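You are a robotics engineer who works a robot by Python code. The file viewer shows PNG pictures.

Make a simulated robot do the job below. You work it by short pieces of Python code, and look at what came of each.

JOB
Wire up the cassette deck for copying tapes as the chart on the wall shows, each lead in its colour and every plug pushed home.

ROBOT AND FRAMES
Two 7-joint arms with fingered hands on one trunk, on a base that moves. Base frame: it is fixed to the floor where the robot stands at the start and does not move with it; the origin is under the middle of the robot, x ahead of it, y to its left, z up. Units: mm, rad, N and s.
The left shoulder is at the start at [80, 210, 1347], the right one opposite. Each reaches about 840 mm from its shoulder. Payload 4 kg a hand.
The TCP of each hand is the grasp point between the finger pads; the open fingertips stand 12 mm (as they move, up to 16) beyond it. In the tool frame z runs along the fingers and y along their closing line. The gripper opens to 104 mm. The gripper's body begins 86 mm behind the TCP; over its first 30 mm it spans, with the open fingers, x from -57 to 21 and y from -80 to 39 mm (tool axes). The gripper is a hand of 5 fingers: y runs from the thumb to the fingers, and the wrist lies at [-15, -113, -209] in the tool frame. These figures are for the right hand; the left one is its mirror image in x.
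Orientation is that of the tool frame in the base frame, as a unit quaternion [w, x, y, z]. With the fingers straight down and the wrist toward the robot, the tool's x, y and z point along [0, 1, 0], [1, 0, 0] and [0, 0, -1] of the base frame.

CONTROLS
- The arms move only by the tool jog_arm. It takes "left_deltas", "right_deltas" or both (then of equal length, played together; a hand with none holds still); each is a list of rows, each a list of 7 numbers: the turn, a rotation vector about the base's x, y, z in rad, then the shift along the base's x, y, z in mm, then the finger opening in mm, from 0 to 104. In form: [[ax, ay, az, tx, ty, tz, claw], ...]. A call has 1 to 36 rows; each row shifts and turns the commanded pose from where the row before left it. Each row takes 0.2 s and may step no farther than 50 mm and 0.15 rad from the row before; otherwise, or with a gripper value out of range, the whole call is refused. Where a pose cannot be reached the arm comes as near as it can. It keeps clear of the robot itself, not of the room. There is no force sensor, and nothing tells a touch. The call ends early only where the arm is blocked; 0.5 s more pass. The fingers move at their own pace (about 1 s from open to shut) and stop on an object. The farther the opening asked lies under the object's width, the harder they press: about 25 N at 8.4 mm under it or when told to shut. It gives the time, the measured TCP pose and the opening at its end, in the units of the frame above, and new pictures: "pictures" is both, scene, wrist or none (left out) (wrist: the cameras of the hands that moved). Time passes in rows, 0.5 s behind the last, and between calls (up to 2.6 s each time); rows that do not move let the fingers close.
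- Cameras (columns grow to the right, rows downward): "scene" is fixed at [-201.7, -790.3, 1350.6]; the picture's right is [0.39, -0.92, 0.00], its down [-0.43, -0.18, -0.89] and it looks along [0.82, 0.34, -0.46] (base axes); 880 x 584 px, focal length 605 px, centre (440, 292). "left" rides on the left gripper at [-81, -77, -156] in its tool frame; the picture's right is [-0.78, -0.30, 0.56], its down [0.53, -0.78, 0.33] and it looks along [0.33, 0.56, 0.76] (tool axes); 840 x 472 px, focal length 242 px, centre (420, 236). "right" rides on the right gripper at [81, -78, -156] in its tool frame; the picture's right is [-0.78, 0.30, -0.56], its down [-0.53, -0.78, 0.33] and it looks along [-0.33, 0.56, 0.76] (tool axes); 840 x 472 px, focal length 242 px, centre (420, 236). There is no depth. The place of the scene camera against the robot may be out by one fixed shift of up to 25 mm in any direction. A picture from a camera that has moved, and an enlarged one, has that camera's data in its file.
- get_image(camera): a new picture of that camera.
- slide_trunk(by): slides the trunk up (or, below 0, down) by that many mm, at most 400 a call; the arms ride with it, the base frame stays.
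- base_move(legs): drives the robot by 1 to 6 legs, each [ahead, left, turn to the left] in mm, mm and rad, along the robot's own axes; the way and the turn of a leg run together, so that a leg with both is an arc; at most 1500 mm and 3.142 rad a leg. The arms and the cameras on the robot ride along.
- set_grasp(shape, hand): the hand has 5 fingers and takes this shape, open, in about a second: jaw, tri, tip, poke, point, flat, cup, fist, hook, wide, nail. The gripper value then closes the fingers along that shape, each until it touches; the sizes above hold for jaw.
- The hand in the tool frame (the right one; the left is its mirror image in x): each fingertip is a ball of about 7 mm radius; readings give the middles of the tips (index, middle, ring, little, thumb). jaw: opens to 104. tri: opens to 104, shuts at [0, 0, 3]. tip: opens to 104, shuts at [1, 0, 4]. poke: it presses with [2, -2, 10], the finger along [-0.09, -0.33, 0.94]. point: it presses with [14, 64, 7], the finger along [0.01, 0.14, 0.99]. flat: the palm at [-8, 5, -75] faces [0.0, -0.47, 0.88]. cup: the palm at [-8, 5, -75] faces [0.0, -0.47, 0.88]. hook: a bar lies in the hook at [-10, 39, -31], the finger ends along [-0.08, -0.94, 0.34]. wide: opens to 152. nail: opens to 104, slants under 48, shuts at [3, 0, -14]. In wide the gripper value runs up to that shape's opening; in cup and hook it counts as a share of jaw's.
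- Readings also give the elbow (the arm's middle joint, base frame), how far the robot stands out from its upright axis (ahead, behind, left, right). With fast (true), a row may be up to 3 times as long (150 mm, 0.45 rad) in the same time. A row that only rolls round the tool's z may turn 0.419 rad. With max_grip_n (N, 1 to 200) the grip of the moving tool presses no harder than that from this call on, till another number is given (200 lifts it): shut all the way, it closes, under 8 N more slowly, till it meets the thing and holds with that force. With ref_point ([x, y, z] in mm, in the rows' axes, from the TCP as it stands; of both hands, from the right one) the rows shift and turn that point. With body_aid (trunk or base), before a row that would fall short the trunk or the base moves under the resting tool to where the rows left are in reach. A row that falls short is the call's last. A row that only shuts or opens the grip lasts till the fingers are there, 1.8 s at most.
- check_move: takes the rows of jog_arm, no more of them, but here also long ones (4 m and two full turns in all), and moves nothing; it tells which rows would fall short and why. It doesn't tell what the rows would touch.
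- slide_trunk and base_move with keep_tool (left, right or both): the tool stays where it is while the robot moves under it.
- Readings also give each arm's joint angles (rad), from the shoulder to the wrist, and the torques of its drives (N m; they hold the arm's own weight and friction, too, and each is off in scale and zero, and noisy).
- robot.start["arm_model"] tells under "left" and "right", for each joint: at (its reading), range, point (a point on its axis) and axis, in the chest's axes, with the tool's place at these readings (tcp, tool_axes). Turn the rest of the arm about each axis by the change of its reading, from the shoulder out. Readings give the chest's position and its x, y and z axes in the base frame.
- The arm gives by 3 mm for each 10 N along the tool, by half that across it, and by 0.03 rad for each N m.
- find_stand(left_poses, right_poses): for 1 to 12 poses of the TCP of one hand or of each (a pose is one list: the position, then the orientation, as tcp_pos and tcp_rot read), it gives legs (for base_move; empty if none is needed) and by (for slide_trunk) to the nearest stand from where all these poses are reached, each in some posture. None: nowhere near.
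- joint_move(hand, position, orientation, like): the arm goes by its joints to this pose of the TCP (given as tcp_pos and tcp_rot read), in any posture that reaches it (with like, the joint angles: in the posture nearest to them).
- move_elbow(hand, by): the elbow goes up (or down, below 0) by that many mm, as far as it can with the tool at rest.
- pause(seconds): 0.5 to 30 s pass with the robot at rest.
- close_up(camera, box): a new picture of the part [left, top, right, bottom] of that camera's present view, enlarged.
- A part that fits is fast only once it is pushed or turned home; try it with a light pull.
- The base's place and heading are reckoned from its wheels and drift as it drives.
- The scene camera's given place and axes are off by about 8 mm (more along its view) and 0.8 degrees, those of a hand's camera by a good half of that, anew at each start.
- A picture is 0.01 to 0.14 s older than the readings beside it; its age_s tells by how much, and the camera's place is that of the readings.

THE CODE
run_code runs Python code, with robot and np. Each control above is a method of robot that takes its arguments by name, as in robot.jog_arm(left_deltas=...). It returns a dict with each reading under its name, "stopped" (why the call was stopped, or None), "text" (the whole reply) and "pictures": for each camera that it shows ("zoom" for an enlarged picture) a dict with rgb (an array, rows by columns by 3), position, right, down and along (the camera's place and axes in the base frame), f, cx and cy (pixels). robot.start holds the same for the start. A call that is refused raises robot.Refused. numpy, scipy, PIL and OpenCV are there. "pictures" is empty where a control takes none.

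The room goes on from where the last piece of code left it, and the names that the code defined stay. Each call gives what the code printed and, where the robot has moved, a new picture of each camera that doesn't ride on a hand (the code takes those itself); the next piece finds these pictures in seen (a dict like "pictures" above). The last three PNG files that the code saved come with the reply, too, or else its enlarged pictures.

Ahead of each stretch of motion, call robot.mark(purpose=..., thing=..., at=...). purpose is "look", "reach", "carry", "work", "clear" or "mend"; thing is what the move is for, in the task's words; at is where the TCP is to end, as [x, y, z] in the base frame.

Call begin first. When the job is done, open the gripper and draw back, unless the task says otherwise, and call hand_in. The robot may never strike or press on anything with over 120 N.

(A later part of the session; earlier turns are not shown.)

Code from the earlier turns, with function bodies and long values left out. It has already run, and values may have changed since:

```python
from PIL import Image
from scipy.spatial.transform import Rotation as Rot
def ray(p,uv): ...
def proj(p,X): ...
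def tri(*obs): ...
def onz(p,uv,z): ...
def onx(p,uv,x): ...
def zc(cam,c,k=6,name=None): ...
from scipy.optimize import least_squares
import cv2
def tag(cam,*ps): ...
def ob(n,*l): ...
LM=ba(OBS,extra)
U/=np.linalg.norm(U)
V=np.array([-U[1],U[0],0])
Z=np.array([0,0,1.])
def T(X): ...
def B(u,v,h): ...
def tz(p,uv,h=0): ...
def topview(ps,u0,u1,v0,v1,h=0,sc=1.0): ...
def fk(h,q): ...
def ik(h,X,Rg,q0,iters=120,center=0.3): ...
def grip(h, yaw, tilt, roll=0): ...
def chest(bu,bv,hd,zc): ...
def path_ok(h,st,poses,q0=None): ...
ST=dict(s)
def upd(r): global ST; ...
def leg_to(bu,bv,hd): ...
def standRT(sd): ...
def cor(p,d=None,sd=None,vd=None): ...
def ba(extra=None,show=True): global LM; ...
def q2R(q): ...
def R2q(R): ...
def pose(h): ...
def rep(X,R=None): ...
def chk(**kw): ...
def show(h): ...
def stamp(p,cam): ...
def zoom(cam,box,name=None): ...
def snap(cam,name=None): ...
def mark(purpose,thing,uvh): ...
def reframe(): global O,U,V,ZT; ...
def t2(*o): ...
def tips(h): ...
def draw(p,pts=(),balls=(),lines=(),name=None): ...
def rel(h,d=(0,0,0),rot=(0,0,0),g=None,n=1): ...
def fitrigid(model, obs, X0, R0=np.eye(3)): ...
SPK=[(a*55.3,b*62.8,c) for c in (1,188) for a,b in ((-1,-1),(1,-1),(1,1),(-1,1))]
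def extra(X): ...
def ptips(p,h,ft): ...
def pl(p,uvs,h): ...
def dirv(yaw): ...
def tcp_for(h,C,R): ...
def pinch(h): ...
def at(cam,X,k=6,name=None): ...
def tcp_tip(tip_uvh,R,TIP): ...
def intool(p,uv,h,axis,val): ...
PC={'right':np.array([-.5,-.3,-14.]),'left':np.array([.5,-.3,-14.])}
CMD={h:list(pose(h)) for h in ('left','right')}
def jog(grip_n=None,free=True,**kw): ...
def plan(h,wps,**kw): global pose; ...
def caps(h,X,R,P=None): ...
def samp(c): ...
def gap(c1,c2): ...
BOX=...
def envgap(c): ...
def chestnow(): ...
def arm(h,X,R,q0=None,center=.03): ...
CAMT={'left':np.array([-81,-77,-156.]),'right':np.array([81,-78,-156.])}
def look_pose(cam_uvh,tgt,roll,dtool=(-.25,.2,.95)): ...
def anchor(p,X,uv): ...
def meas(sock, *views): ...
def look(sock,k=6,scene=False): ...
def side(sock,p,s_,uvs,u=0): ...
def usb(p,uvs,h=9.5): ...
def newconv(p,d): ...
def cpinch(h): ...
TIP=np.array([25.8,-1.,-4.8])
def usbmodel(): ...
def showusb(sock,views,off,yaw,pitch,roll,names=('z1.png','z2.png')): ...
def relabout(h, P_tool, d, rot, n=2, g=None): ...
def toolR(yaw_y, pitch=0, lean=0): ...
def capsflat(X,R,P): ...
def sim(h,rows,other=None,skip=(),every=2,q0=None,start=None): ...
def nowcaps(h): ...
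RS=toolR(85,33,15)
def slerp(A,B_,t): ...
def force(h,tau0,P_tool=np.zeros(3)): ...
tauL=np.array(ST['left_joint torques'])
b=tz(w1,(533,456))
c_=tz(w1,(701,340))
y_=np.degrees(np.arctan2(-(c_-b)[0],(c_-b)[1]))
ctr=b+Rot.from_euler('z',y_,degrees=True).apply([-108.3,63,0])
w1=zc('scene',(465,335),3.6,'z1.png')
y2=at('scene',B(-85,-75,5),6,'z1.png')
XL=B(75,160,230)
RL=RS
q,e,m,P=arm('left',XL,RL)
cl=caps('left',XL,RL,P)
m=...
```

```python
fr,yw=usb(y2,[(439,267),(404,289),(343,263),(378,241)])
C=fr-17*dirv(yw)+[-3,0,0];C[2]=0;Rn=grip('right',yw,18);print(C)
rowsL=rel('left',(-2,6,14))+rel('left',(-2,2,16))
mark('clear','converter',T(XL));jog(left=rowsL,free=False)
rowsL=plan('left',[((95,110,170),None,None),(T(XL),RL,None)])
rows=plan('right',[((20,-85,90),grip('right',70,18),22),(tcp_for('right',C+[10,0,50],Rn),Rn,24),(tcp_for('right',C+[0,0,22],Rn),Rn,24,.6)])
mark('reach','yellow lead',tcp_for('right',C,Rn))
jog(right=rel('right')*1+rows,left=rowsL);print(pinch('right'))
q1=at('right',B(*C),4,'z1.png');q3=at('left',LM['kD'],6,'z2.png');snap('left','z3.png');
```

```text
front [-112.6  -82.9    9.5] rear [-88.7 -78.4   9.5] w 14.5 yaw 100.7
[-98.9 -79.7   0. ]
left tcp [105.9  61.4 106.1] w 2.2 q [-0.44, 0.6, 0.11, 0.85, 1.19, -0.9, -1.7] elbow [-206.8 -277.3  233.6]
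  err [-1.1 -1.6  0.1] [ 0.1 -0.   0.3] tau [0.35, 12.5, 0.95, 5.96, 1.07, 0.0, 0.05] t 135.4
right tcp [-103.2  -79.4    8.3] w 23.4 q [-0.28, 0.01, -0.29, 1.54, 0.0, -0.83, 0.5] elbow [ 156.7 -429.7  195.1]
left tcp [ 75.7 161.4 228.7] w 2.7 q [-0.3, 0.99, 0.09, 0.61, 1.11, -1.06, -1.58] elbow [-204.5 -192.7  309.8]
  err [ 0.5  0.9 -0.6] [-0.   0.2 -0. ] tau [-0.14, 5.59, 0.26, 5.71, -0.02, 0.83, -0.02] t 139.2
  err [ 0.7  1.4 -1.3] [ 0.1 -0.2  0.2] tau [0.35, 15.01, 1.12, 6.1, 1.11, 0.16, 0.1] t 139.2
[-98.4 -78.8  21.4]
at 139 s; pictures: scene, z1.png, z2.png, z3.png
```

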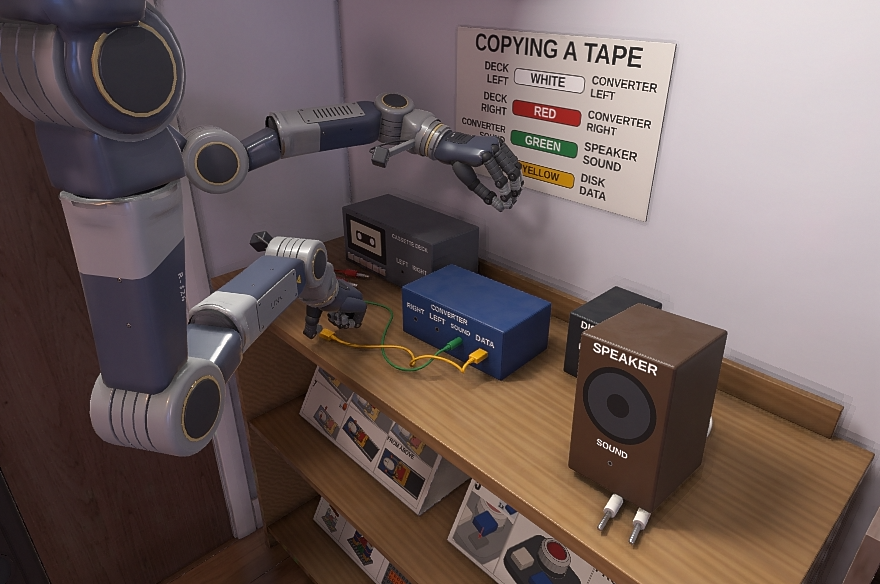

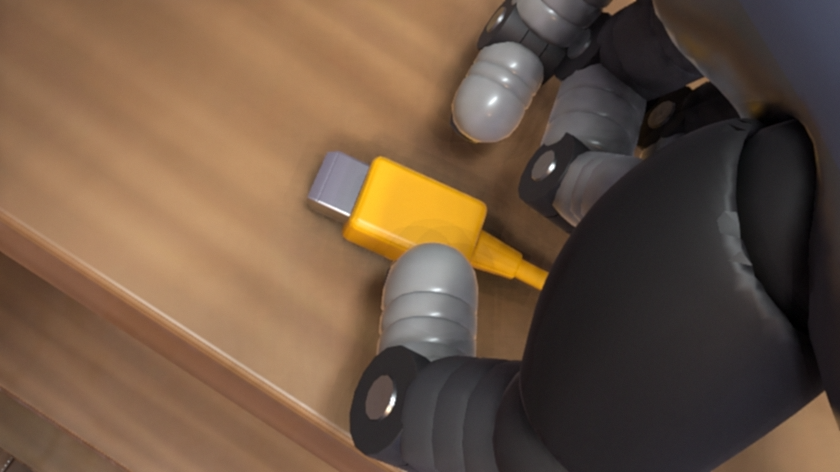

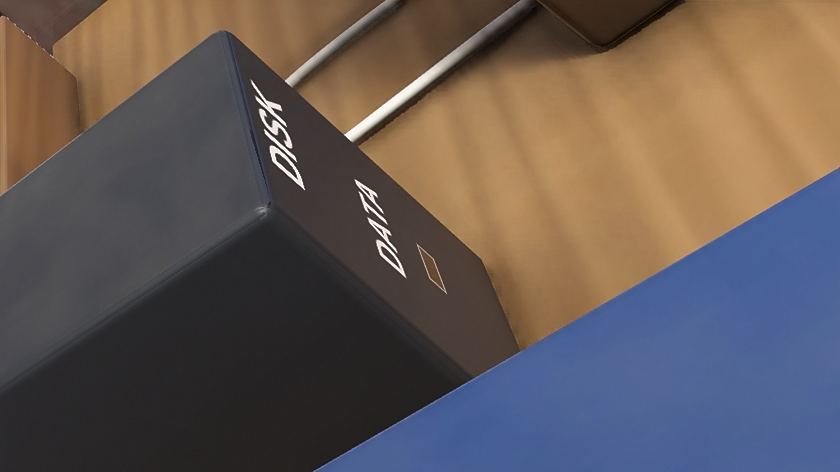

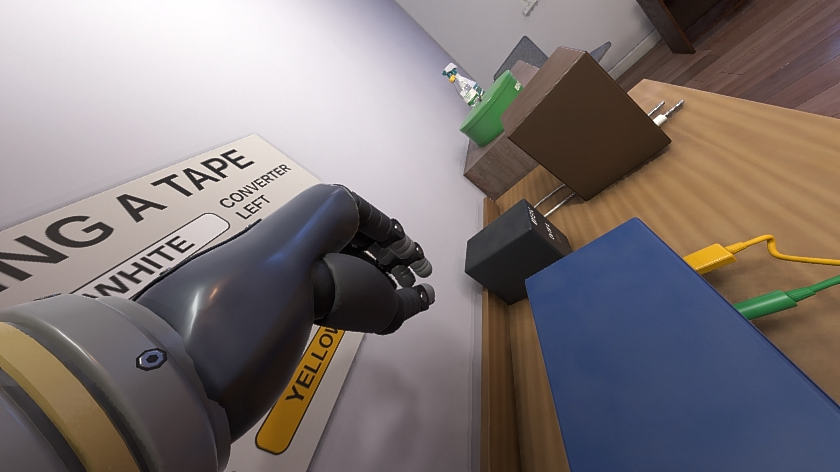

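```python
ob('kD',(q3,(431.5,268.5)));kview=q3
fr,yw2=usb(q1,[(486,204),(470,258),(352,216),(379,158)],7)
C=fr-17*dirv(yw2);C[2]=0;print(C,cpinch('right'))
def descend(h,C,dyaw=0):
    d=np.array(C)-cpinch(h)
    return relabout(h,PC[h],[d[0],d[1],d[2]*.35],(0,0,dyaw),n=1)+rel(h,[0,0,d[2]*.35])+rel(h,[0,0,d[2]*.2])+rel(h,[0,0,d[2]*.1])
jog(right=descend('right',C,yw2-yw)+rel('right',g=0),grip_n=6,free=False);print(pinch('right'),ST['right_fingertips'])
q1=at('right',B(*C),5,'z1.png')
if ST['right_gripper_width']>9:
    mark('carry','yellow lead',tcp_for('right',(284,88,37),grip('right',0,22)))
    jog(right=rel('right',(0,0,8)));jog(right=rel('right',(0,0,16),n=2),grip_n=22);print(pinch('right'),ST['right_fingertips'])
    q1=at('right',B(*pinch('right')),5,'z2.png')
```

```text
front [-113.8  -80.3    7. ] rear [-89.9 -75.    7. ] w 12.4 yaw 102.3
[-97.2 -76.7   0. ] [-98.8 -79.5  21.9]
right tcp [-100.8  -76.5  -10.1] w 13.2 q [-0.27, 0.02, -0.28, 1.46, 0.05, -0.77, 0.43] elbow [ 157.3 -427.6  194.4]
  err [1.2 0.9 3. ] [-0.1  0.2 -0.3] tau [-0.27, 5.06, 0.22, 3.88, -0.21, 0.45, -0.06] t 141.0
[-96.  -75.8   3. ] [[4.2, 13.1, -13.6], [-7.7, -4.2, -46.4], [-24.7, -7.1, -55.3], [-36.1, -7.7, -62.4], [2.7, -15.7, -15.2]]
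right tcp [-100.8  -75.6   -2.9] w 12.2 q [-0.27, 0.02, -0.28, 1.48, 0.06, -0.8, 0.42] elbow [ 157.3 -427.6  194.4]
  err [1.2 1.7 2.2] [-0.2  0.1  0.3] tau [-0.06, 6.24, 0.23, 5.29, 0.08, 0.7, -0.02] t 141.9
right tcp [-102.6  -76.4   13.2] w 10.6 q [-0.27, 0.02, -0.28, 1.54, 0.05, -0.85, 0.42] elbow [ 157.6 -425.2  192.1]
  err [-0.9  0.5  1.8] [-0.2  0.1  0.2] tau [-0.31, 5.44, 0.15, 5.84, -0.03, 0.71, 0.0] t 142.7
[-97.8 -75.6  26.3] [[4.6, 11.6, -12.7], [-7.9, -2.7, -57.9], [-24.5, -5.0, -64.0], [-36.7, -6.0, -69.5], [3.5, -14.9, -14.7]]
at 143 s; pictures: scene, z1.png, z2.png
```

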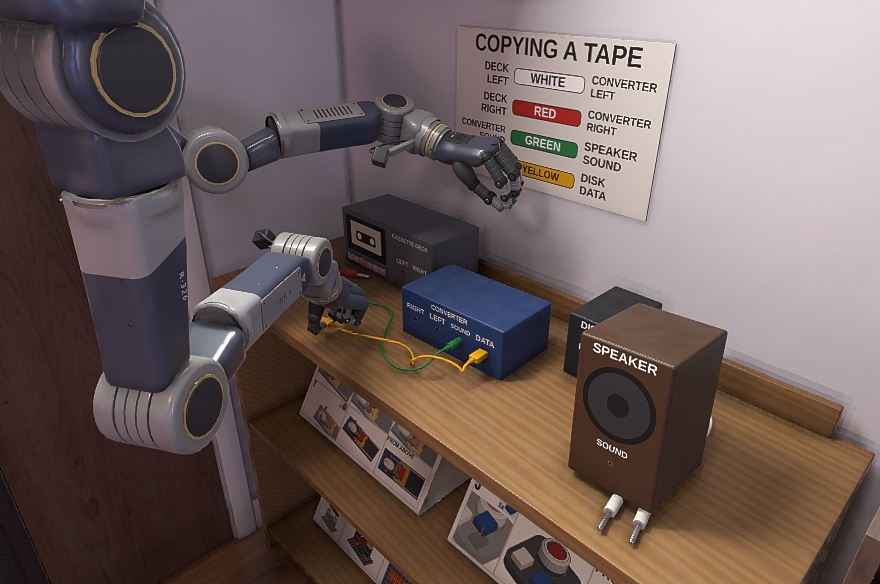

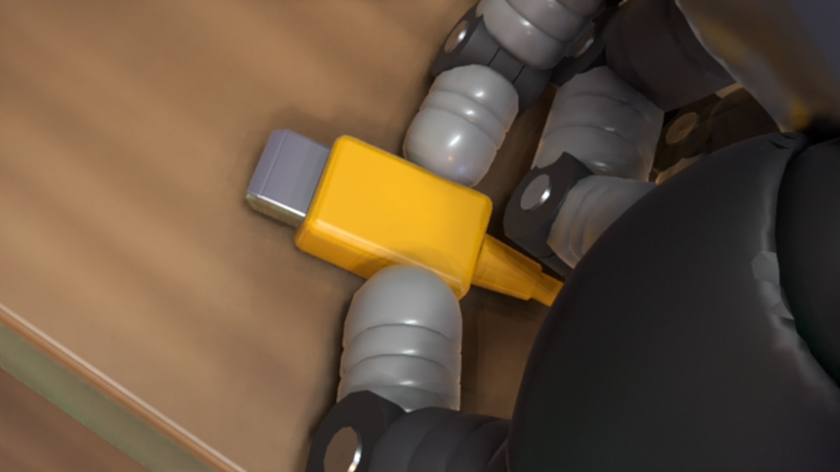

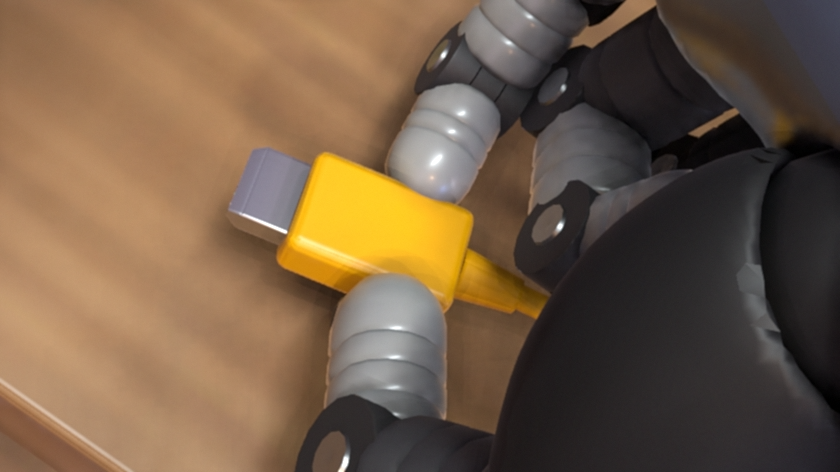

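```python
Ri=grip('right',0,18);S_=T(LM['kD']);print(S_)
goal=tcp_tip(S_+[-1.5,-14,-3.8],Ri,TIP)
rows=plan('right',[((-55,-72,50),grip('right',92,18),None),((100,-62,85),grip('right',50,18),None),((245,-25,75),grip('right',12,18),None),(goal+[-2,-35,14],Ri,None),(goal,Ri,None,.45)])
print(len(rows));sim('right',rows,[nowcaps('left')])
jog(right=rows);print(ST['right_fingertips'])
q1,q3=look('kD');zc('scene',(520,350),4,'z3.png');
```

```text
[283.8 128.5  40. ]
18
gaps {'table': -3, 'conv': 24, 'disk': 21, 'spk': 43} other 57 margin 0.63 q [0.06, 0.5, -0.02, 1.0, -0.66, -1.24, 1.77] elbow [ 157.  -287.9  219.2]
right tcp [284.2  89.1  23.3] w 9.9 q [0.06, 0.49, -0.02, 1.02, -0.67, -1.24, 1.77] elbow [ 152.2 -291.1  219.3]
  err [ 0.9 -2.4 -0.4] [-0.2  0.  -0.1] tau [-0.28, 10.97, -0.27, 5.34, -0.9, 0.21, -0.02] t 146.9
[[4.1, 11.7, -12.8], [-8.4, -2.7, -59.3], [-26.0, -5.2, -66.0], [-37.1, -4.9, -69.8], [3.8, -14.4, -15.2]]
at 147 s; pictures: scene, z1.png, z2.png, z3.png
```

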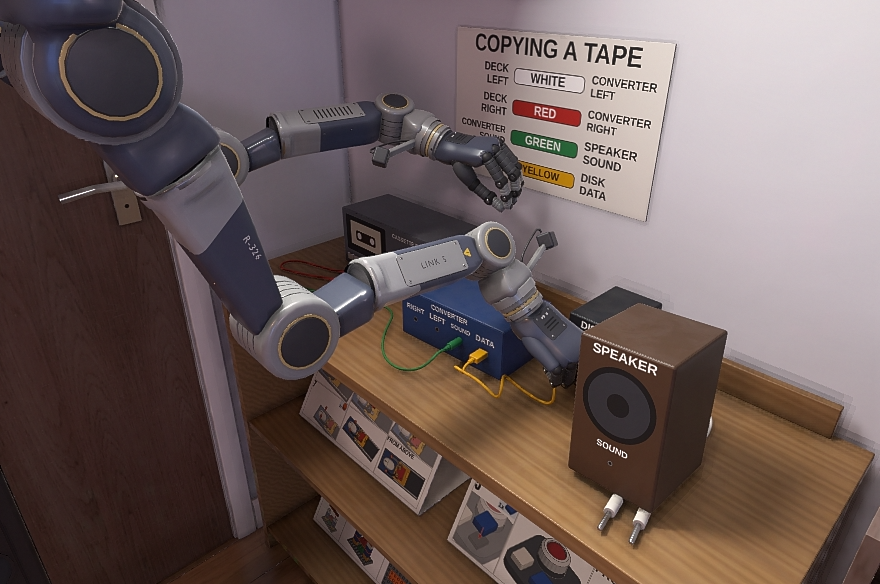

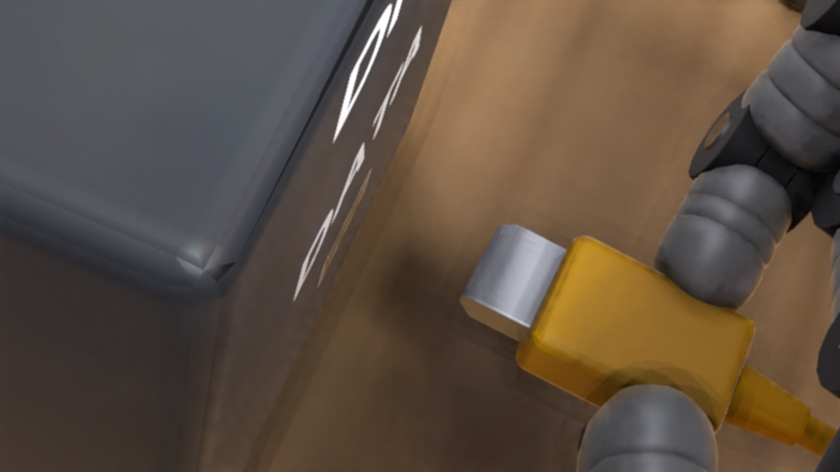

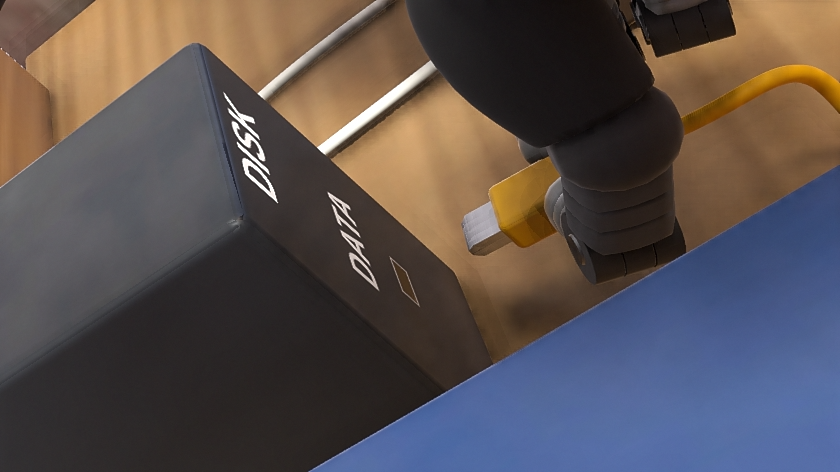

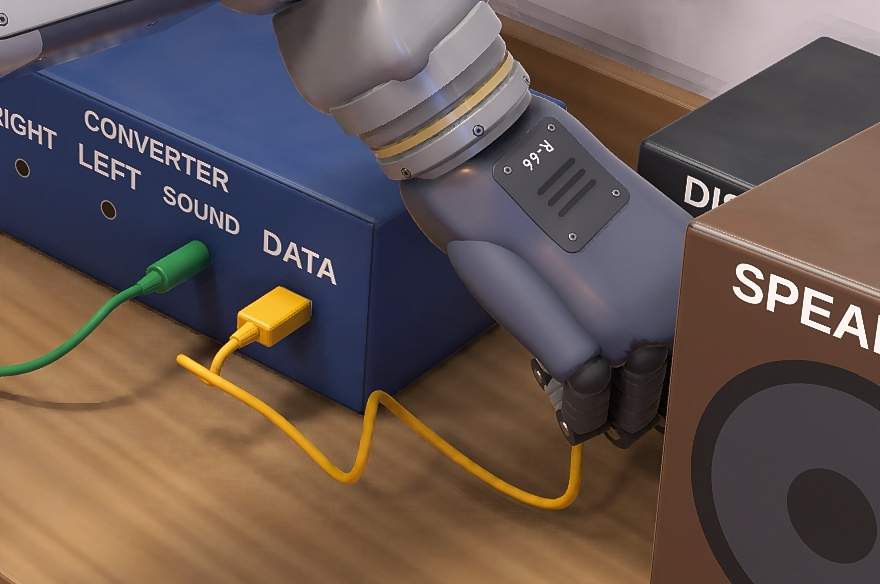

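```python
def crop(p,box,k,name=None):
    l,t,r,b=box;im=cv2.resize(p['rgb'][t:b,l:r],None,fx=k,fy=k,interpolation=cv2.INTER_CUBIC)
    q=dict(p);q['rgb']=im;q['f']=p['f']*k;q['cx']=(p['cx']-l)*k;q['cy']=(p['cy']-t)*k
    if name: Image.fromarray(im).save(name)
    return q
q3c=crop(q3,(370,140,600,320),3.5,'z1.png')
```

```text
at 147 s; pictures: z1.png
```

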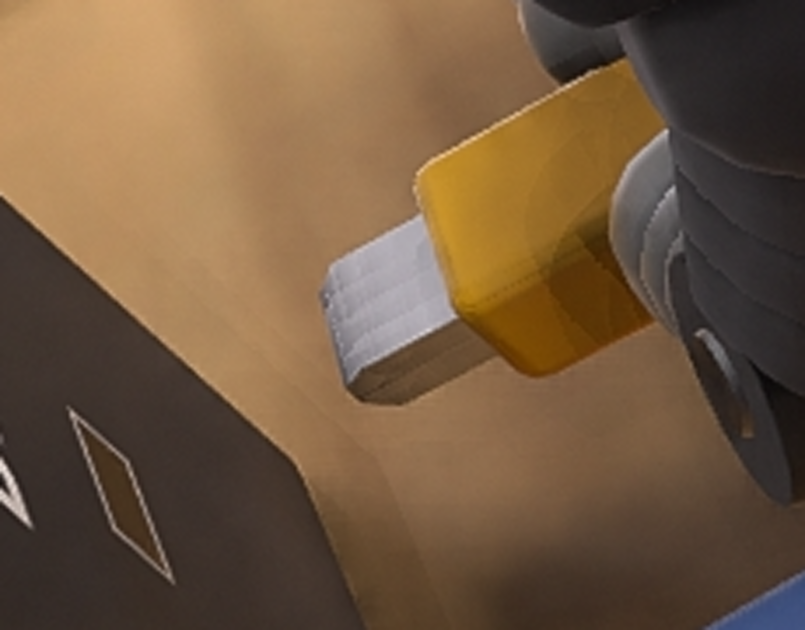

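```python
UP={'tR':(5.75,-1.9,2.25),'tL':(-5.75,-1.9,2.25),'tLb':(-5.75,-1.9,-2.25),'bR':(5.75,-9.6,2.25),'bL':(-5.75,-9.6,2.25),'bLb':(-5.75,-9.6,-2.25),
    'fR':(7.4,-10.2,4.3),'fL':(-7.4,-10.2,4.3),'fLb':(-7.6,-10.2,-4.3),'rR':(7.4,-34.4,4.3),'rL':(-7.4,-34.4,4.3),'rLb':(-7.6,-34.4,-4.3)}
def fitusb(sock,views,x0=(0,-10,0,0,0,0)):
    qs=[anchor(p,LM[sock],s_)[0] for p,s_,_ in views];Mw=np.array([U,V,Z]).T
    def res(x):
        M=Mw@Rot.from_euler('ZXY',x[3:],degrees=True).as_matrix();X0=LM[sock]+Mw@x[:3];r=[]
        for q,(p,s_,d) in zip(qs,views):
            for k,uv in d.items(): X=X0+M@UP[k];r+=list((proj(q,X)-uv)/q['f']*np.linalg.norm(X-q['position'])*(1 if k[0] in 'tb' else .5))
        return r
    so=least_squares(res,x0);print('tip',so.x[:3],'yaw,pitch,roll',so.x[3:],'max res',np.abs(so.fun).max().round(2));return so.x
vw=[(q1,(345,228),{'tR':(514,225),'tL':(469,295),'tLb':(468,314),'bR':(566,250),'bL':(529,327),'fR':(583,238),'fL':(529,337),'fLb':(519,362),'rR':(752,321)}),
    (q3c,(121,495),{'tR':(334,263),'tL':(361,372),'tLb':(398,405),'bL':(460,316),'fR':(422,172),'fL':(462,305),'fLb':(532,374)})]
x=fitusb('kD',vw);showusb('kD',[v[:2] for v in vw],x[:3],*x[3:])
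```

```text
tip [  4.2 -16.4  -2.2] yaw,pitch,roll [-6.7 -3.4 -1.2] max res 0.51
at 147 s; pictures: z1.png, z2.png
```

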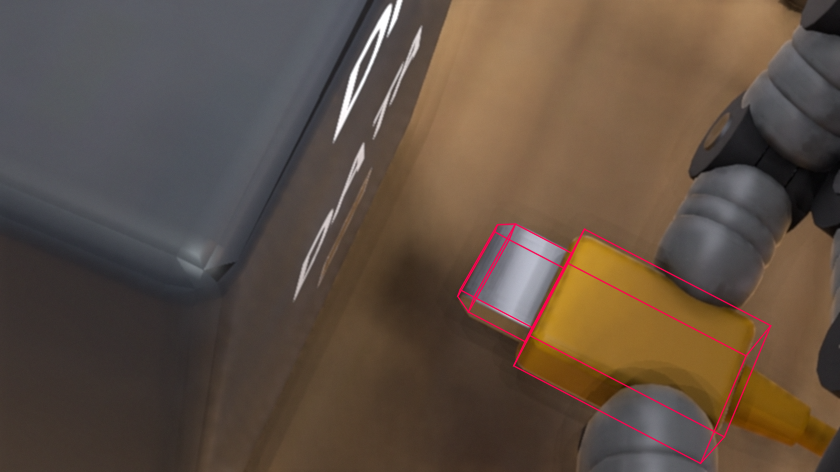

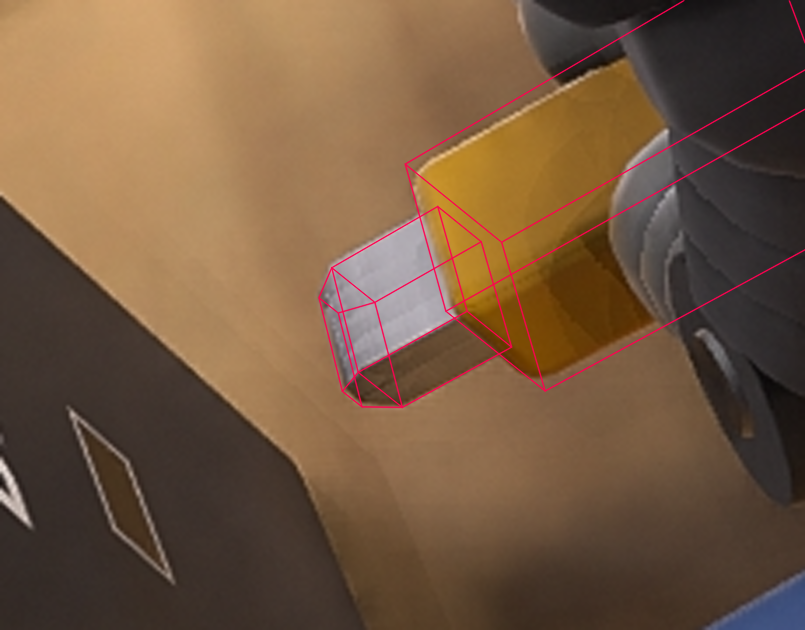

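```python
mark('work','yellow lead',T(CMD['right'][0])+[-1,27,0])
jog(right=relabout('right',np.array([25.5,2,-3.3]),(-4.2,12,2.2),(3.4,0,6.7),n=3))
q1,q3=look('kD');q3c=crop(q3,(340,170,570,350),3.5,'z2.png')
```

```text
right tcp [283.2 102.8  24. ] w 9.9 q [0.09, 0.46, -0.02, 1.05, -0.64, -1.12, 1.7] elbow [ 154.3 -302.6  214.9]
  err [ 1.3 -0.7 -0.5] [-0.1  0.  -0.3] tau [-0.12, 10.75, -0.28, 5.5, -0.79, 0.41, -0.02] t 147.7
at 148 s; pictures: scene, z1.png, z2.png
```

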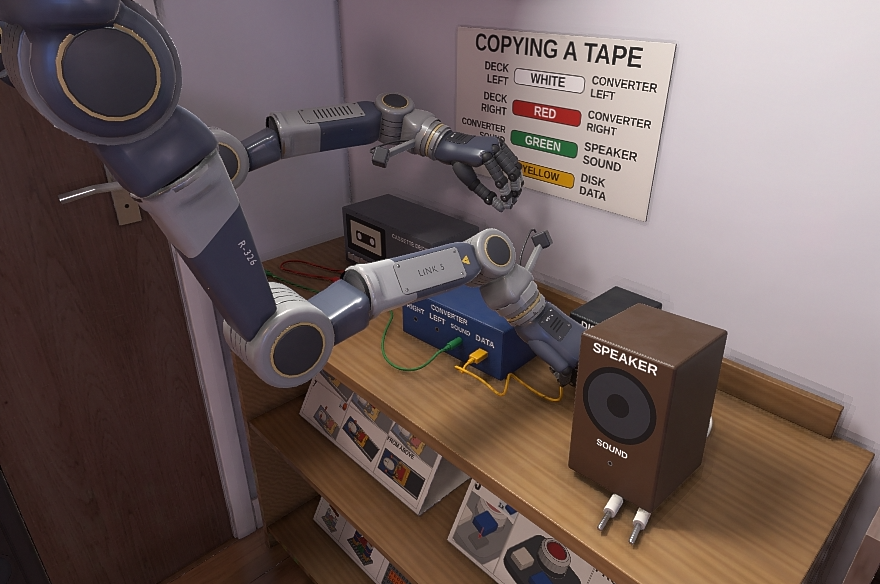

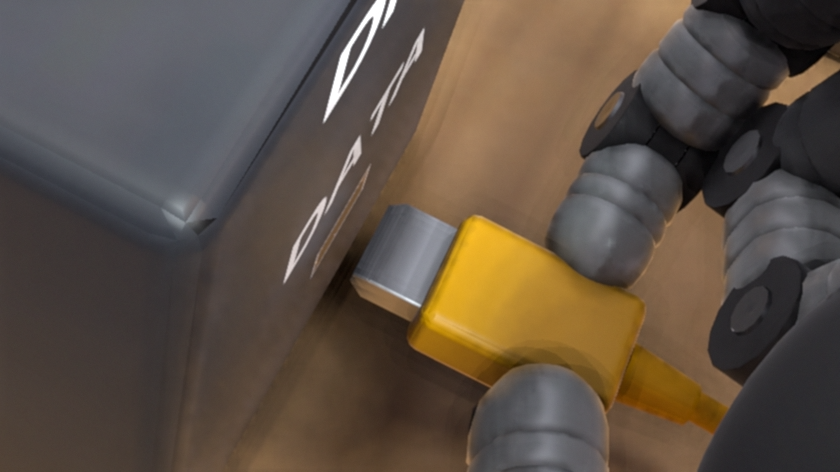

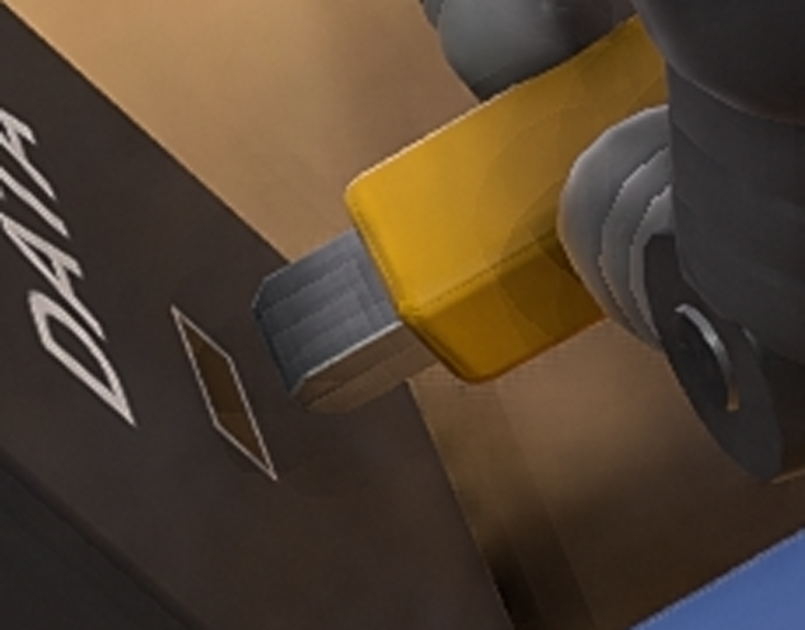

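```python
vw=[(q1,(341,222),{'tR':(405,205),'tL':(359,276),'tLb':(359,294),'bR':(457,230),'bL':(419,307),'fR':(474,217),'fL':(420,317),'fLb':(410,342),'rR':(643,299)}),
    (q3c,(224,392),{'tR':(263,279),'tL':(303,379),'tLb':(342,413),'bL':(402,322),'fR':(352,187),'fL':(404,310),'fLb':(475,380)})]
x=fitusb('kD',vw)
if abs(x[0])<2 and abs(x[2])<2:
    tauR=np.array(ST['right_joint torques'])
    jog(right=rel('right',(-x[0],-x[1]-1.5,-x[2]))+rel('right',(0,10,.5),n=3),grip_n=25,free=False);print('FR',force('right',tauR,PC['right']))
    q1,q3=look('kD')
```

```text
tip [-0.7 -4.1  0.3] yaw,pitch,roll [-0.3 -1.3 -1.6] max res 0.5
right tcp [284.  112.   22.4] w 10.6 q [0.09, 0.5, -0.02, 0.98, -0.65, -1.1, 1.71] elbow [ 159.2 -287.9  221.1]
  err [ 1.  -3.9 -2.2] [-0.3 -0.  -0.4] tau [-2.53, 15.17, -1.58, 6.9, -0.53, 2.15, 0.24] t 149.0
FR [-2.   8.3  0.6]
at 149 s; pictures: scene, z1.png, z2.png
```

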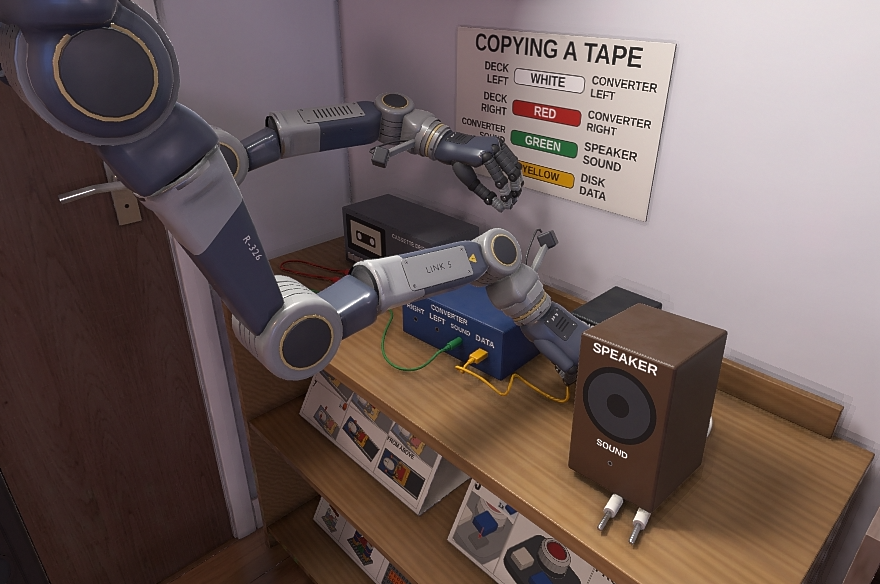

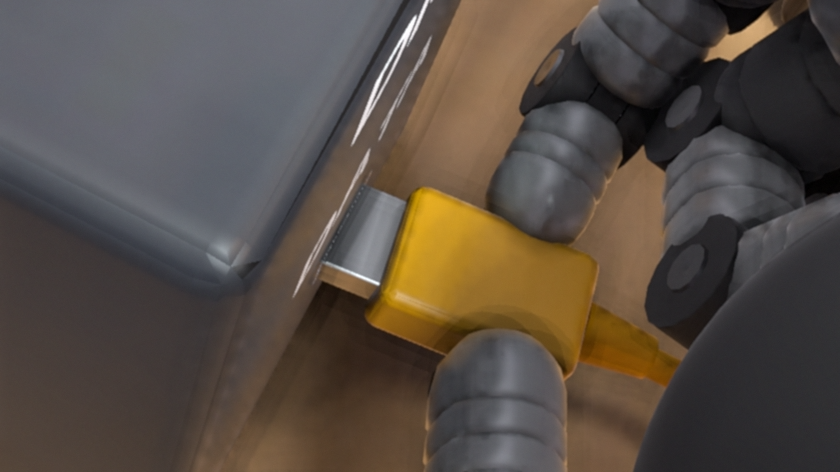

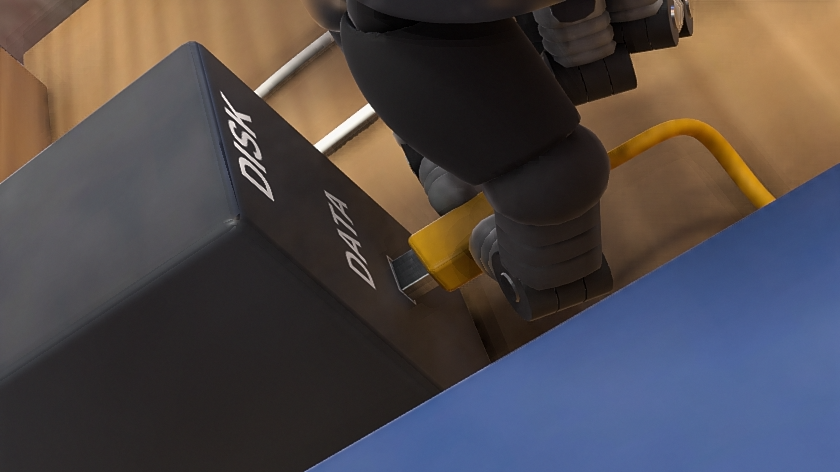

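```python
jog(right=rel('right',(0,16,1.5),n=5),free=False);print('FR',force('right',tauR,PC['right']),ST['right_fingertips'])
q1,q3=look('kD')
```

```text
right tcp [285.8 122.6  21.7] w 10.7 q [0.09, 0.55, -0.02, 0.92, -0.65, -1.09, 1.73] elbow [ 156.3 -277.6  225.2]
  err [ 2.8 -9.3 -4.4] [-0.5 -0.1 -0.6] tau [-3.32, 20.34, -1.98, 8.25, -0.54, 3.83, 0.4] t 150.2
FR [-1.1 17.7  0.5] [[3.7, 13.2, -12.8], [-8.0, -1.5, -58.1], [-26.0, -5.2, -66.0], [-37.1, -4.9, -69.8], [-1.4, -14.8, -15.8]]
at 150 s; pictures: scene, z1.png, z2.png
```

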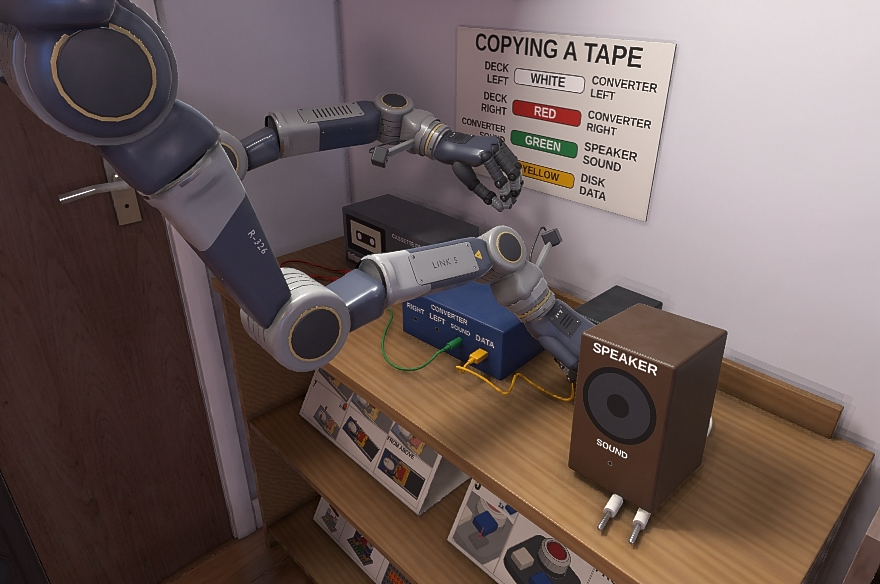

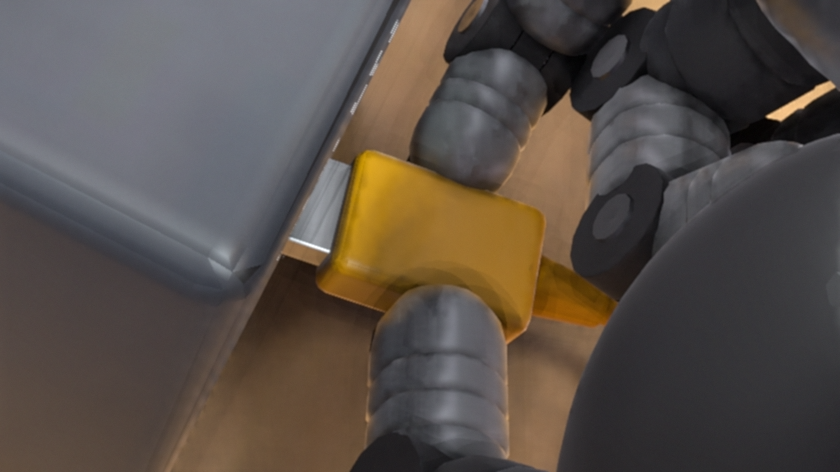

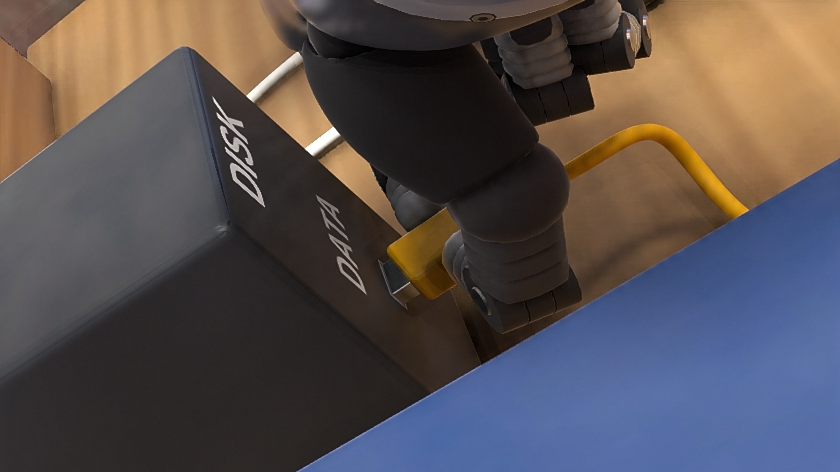

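```python
print(cpinch('right'))
rows=rel('right',(-1.5,-9.5,-2))+rel('right',g=19)+rel('right',(0,-10,-1.),g=19)+rel('right',(0,-10.5,-1.),g=17)
jog(right=rows,free=False);print(cpinch('right'),pinch('right'))
q1,q3=look('kD')
```

```text
[283.3 126.3  38.9]
right tcp [279.3 101.9  21. ] w 16.9 q [0.11, 0.45, -0.07, 1.04, -0.63, -1.12, 1.72] elbow [ 157.  -304.   214.9]
  err [-2.2 -0.  -1.1] [ 0.  0. -0.] tau [-0.42, 11.57, -0.11, 4.92, -0.88, 0.31, 0.05] t 152.1
[281.8  96.3  34.9] [279.6  96.3  33.8]
at 152 s; pictures: scene, z1.png, z2.png
```

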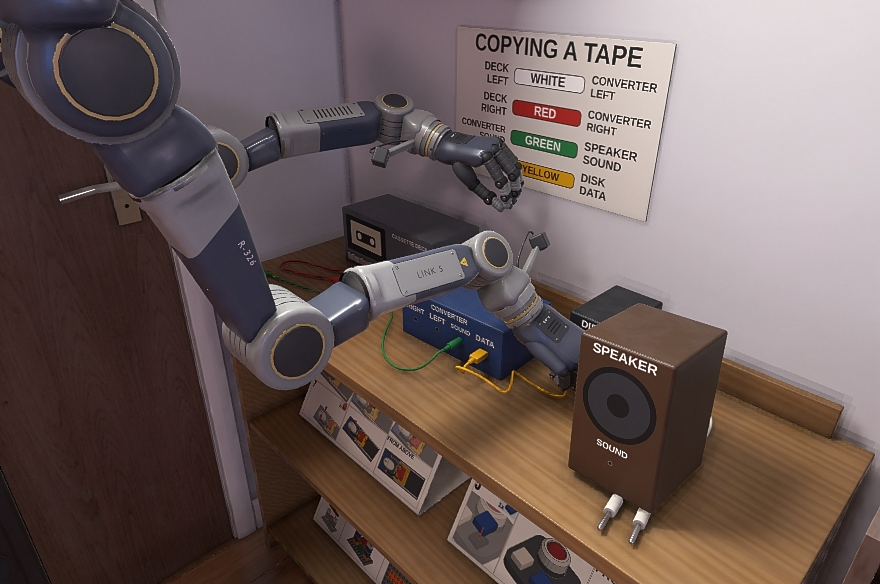

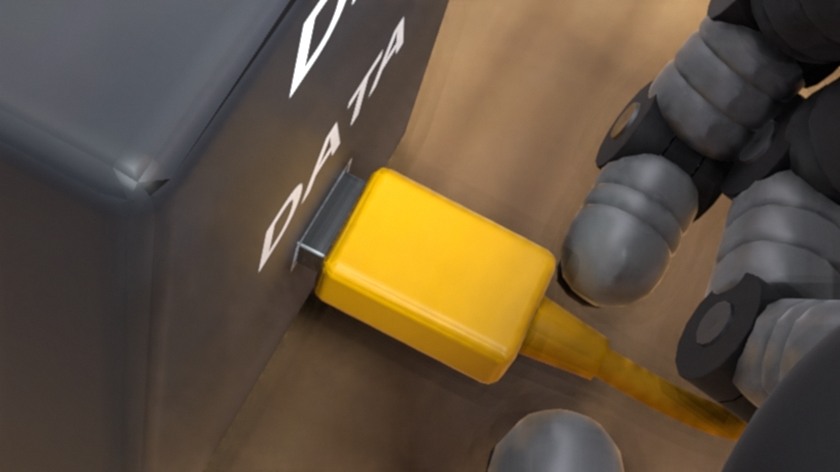

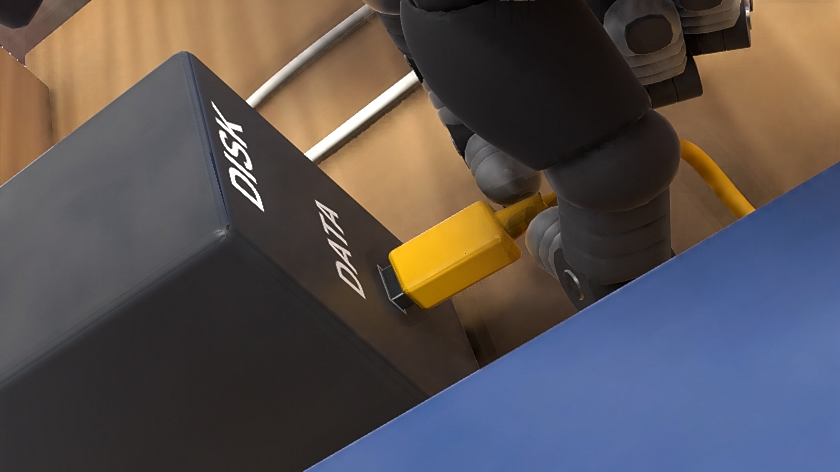

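```python
jog(right=rel('right',(1,-2.5,0))+rel('right',g=0),grip_n=15,free=False)
tauR=np.array([-0.42, 11.3, -0.11, 5.1, -0.88, 0.31, 0.05])
jog(right=rel('right',(-.5,20,2.2),n=5),grip_n=20,free=False);print('FR',force('right',tauR,PC['right']),ST['right_fingertips'])
q1,q3=look('kD')
```

```text
right tcp [280.2  99.6  21.5] w 0.0 q [0.11, 0.44, -0.07, 1.06, -0.63, -1.12, 1.72] elbow [ 160.  -305.6  213.3]
  err [-2.3  0.2 -0.6] [ 0.   0.1 -0.4] tau [-1.75, 11.89, -0.9, 5.87, -0.47, 1.02, 0.01] t 154.5
right tcp [282.9 105.1  21.3] w 0.3 q [0.11, 0.5, -0.06, 0.98, -0.63, -1.12, 1.73] elbow [ 161.7 -292.3  220.8]
  err [  0.9 -14.3  -3. ] [-0.8  0.1 -0.9] tau [-3.7, 24.78, -2.47, 10.19, -1.02, 5.82, 0.66] t 156.0
FR [ 0.9 27.7  0.4] [[4.2, 6.0, -13.8], [-8.3, -1.9, -58.4], [-25.3, -3.6, -64.8], [-37.2, -5.4, -69.8], [0.1, -8.8, -15.8]]
at 156 s; pictures: scene, z1.png, z2.png
```

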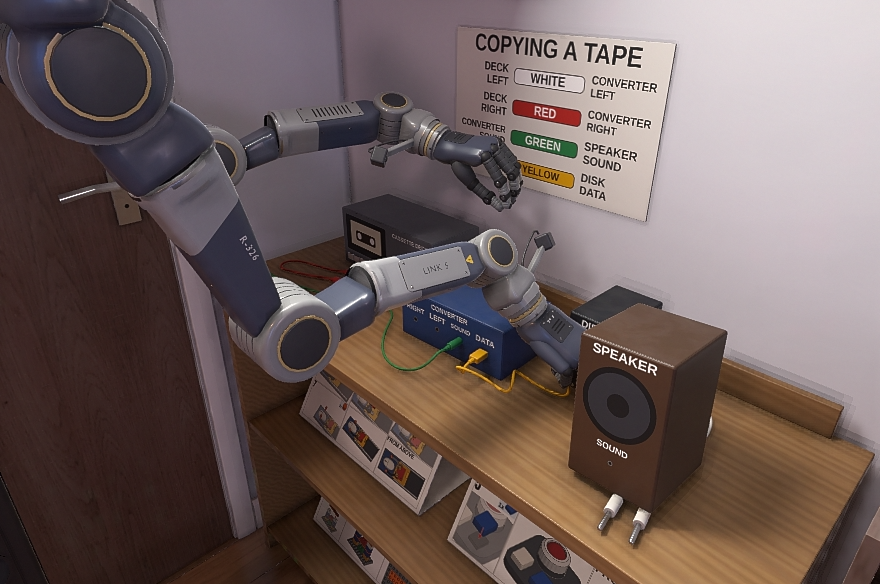

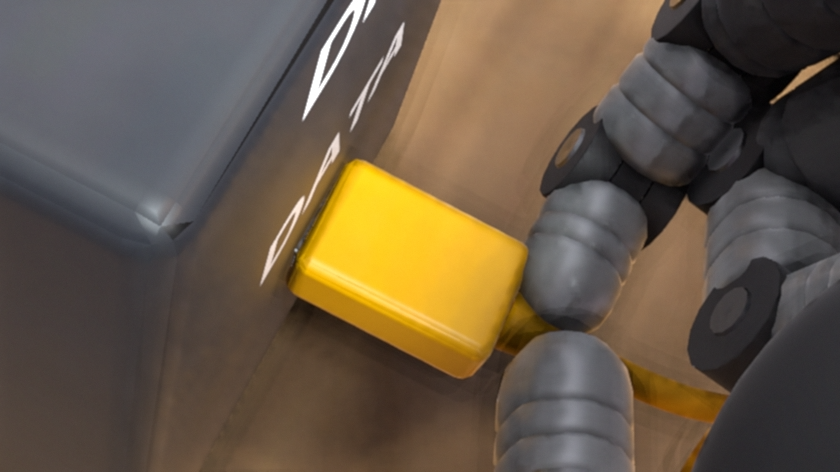

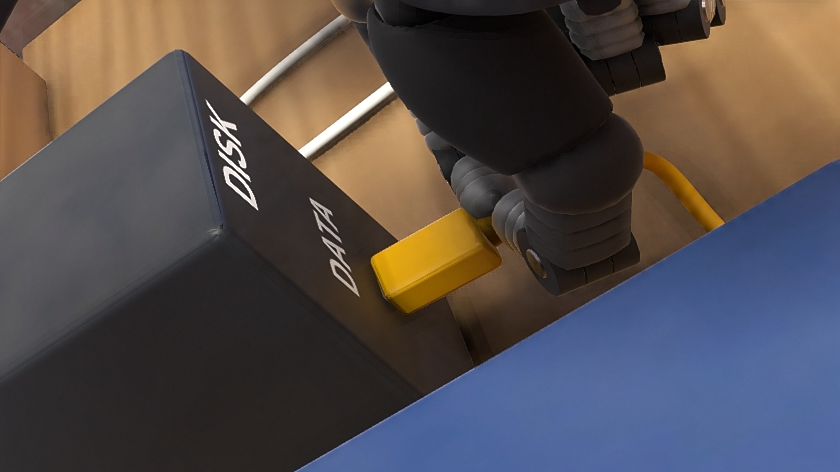

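```python
jog(right=rel('right',(0,0,3),n=2),free=False);print('FR',force('right',tauR,PC['right']))
q1=at('right',LM['kD']-8*V,6,'z1.png')
jog(right=rel('right',(.5,-18,-4),n=3),free=False);print('FR',force('right',tauR,PC['right']))
q1=at('right',LM['kD']-8*V,6,'z2.png');q3=at('left',LM['kD']-8*V,6,'z3.png')
```

```text
right tcp [282.4 106.1  21.5] w 0.3 q [0.11, 0.5, -0.06, 0.98, -0.63, -1.12, 1.73] elbow [ 161.7 -292.3  220.8]
  err [  0.4 -13.4  -5.8] [-0.8  0.1 -0.8] tau [-3.15, 26.3, -2.51, 10.96, -1.2, 6.09, 0.68] t 156.6
FR [ 1.7 28.9  1.9]
right tcp [282.2 103.5  23.1] w 0.1 q [0.11, 0.45, -0.06, 1.05, -0.63, -1.12, 1.71] elbow [ 157.2 -300.5  217.7]
  err [-0.3  2.1 -0.2] [ 0.3 -0.  -0. ] tau [-0.57, 9.98, -0.26, 5.14, -0.46, 0.09, -0.11] t 157.5
FR [-1.6 -2.   0. ]
at 158 s; pictures: scene, z1.png, z2.png, z3.png
```

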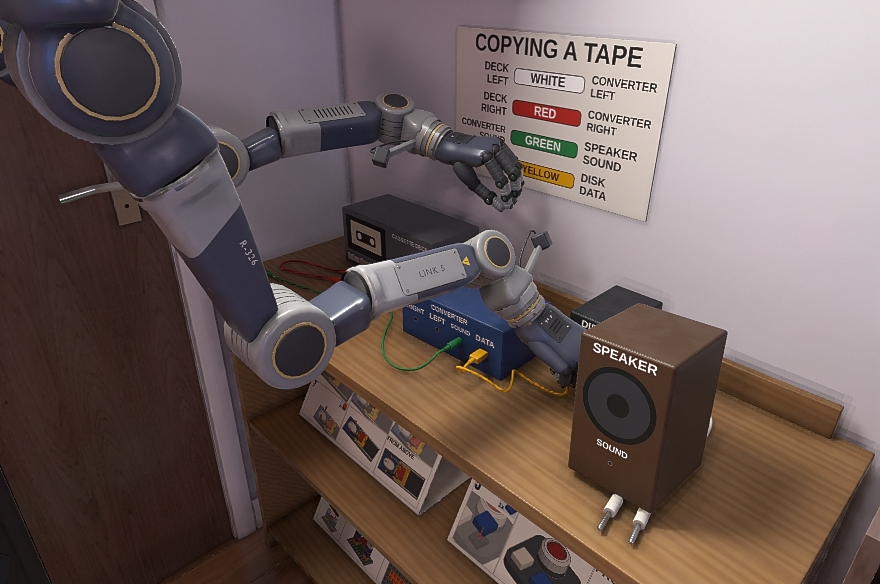

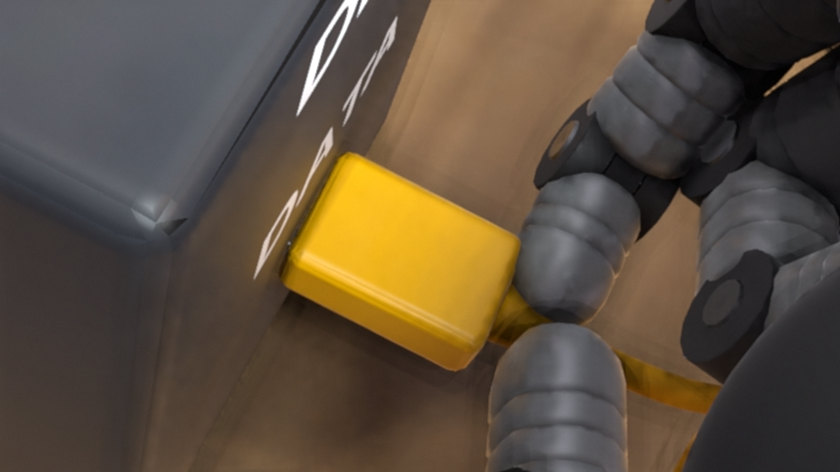

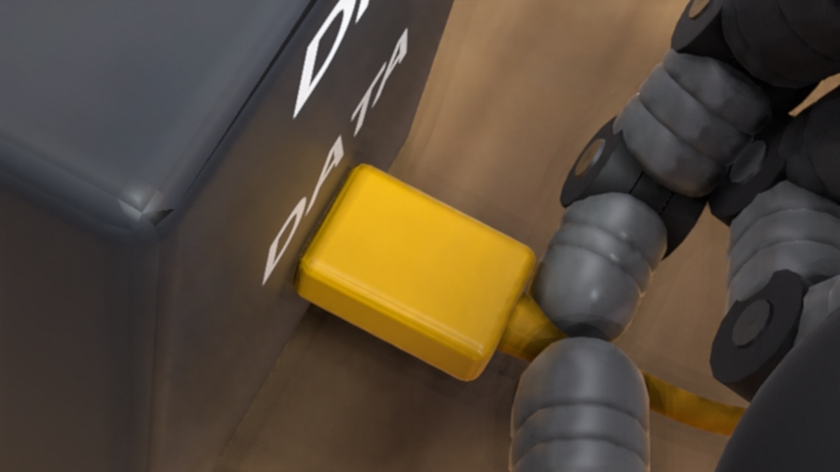

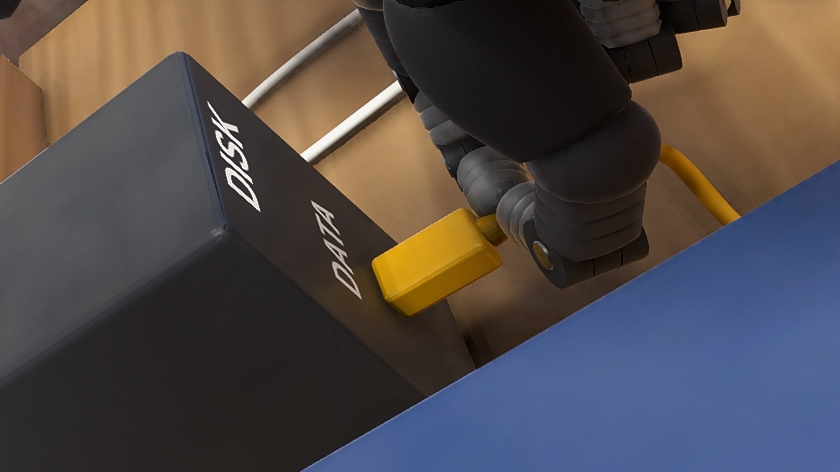

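```python
print(BOX);print(SPK)
s=snap('scene','s.png');l=snap('left','l.png');r_=snap('right','r.png')
```

```text
{'table': (-456, 636, -124, 270, -900, 0), 'deck': (-338, -62, 128, 260, 0, 122), 'conv': (-30, 190, 32, 168, 0, 88), 'disk': (243, 326, 128, 260, 0, 109), 'spk': (378, 500, -45, 90, 0, 195), 'wall': (-900, 900, 285, 900, -900, 900), 'door': (-900, -535, -900, 900, -900, 900), 'handle': (-540, -480, -360, -215, 160, 220)}
[(-55.3, -62.8, 1), (55.3, -62.8, 1), (55.3, 62.8, 1), (-55.3, 62.8, 1), (-55.3, -62.8, 188), (55.3, -62.8, 188), (55.3, 62.8, 188), (-55.3, 62.8, 188)]
at 158 s; pictures: s.png, l.png, r.png
```

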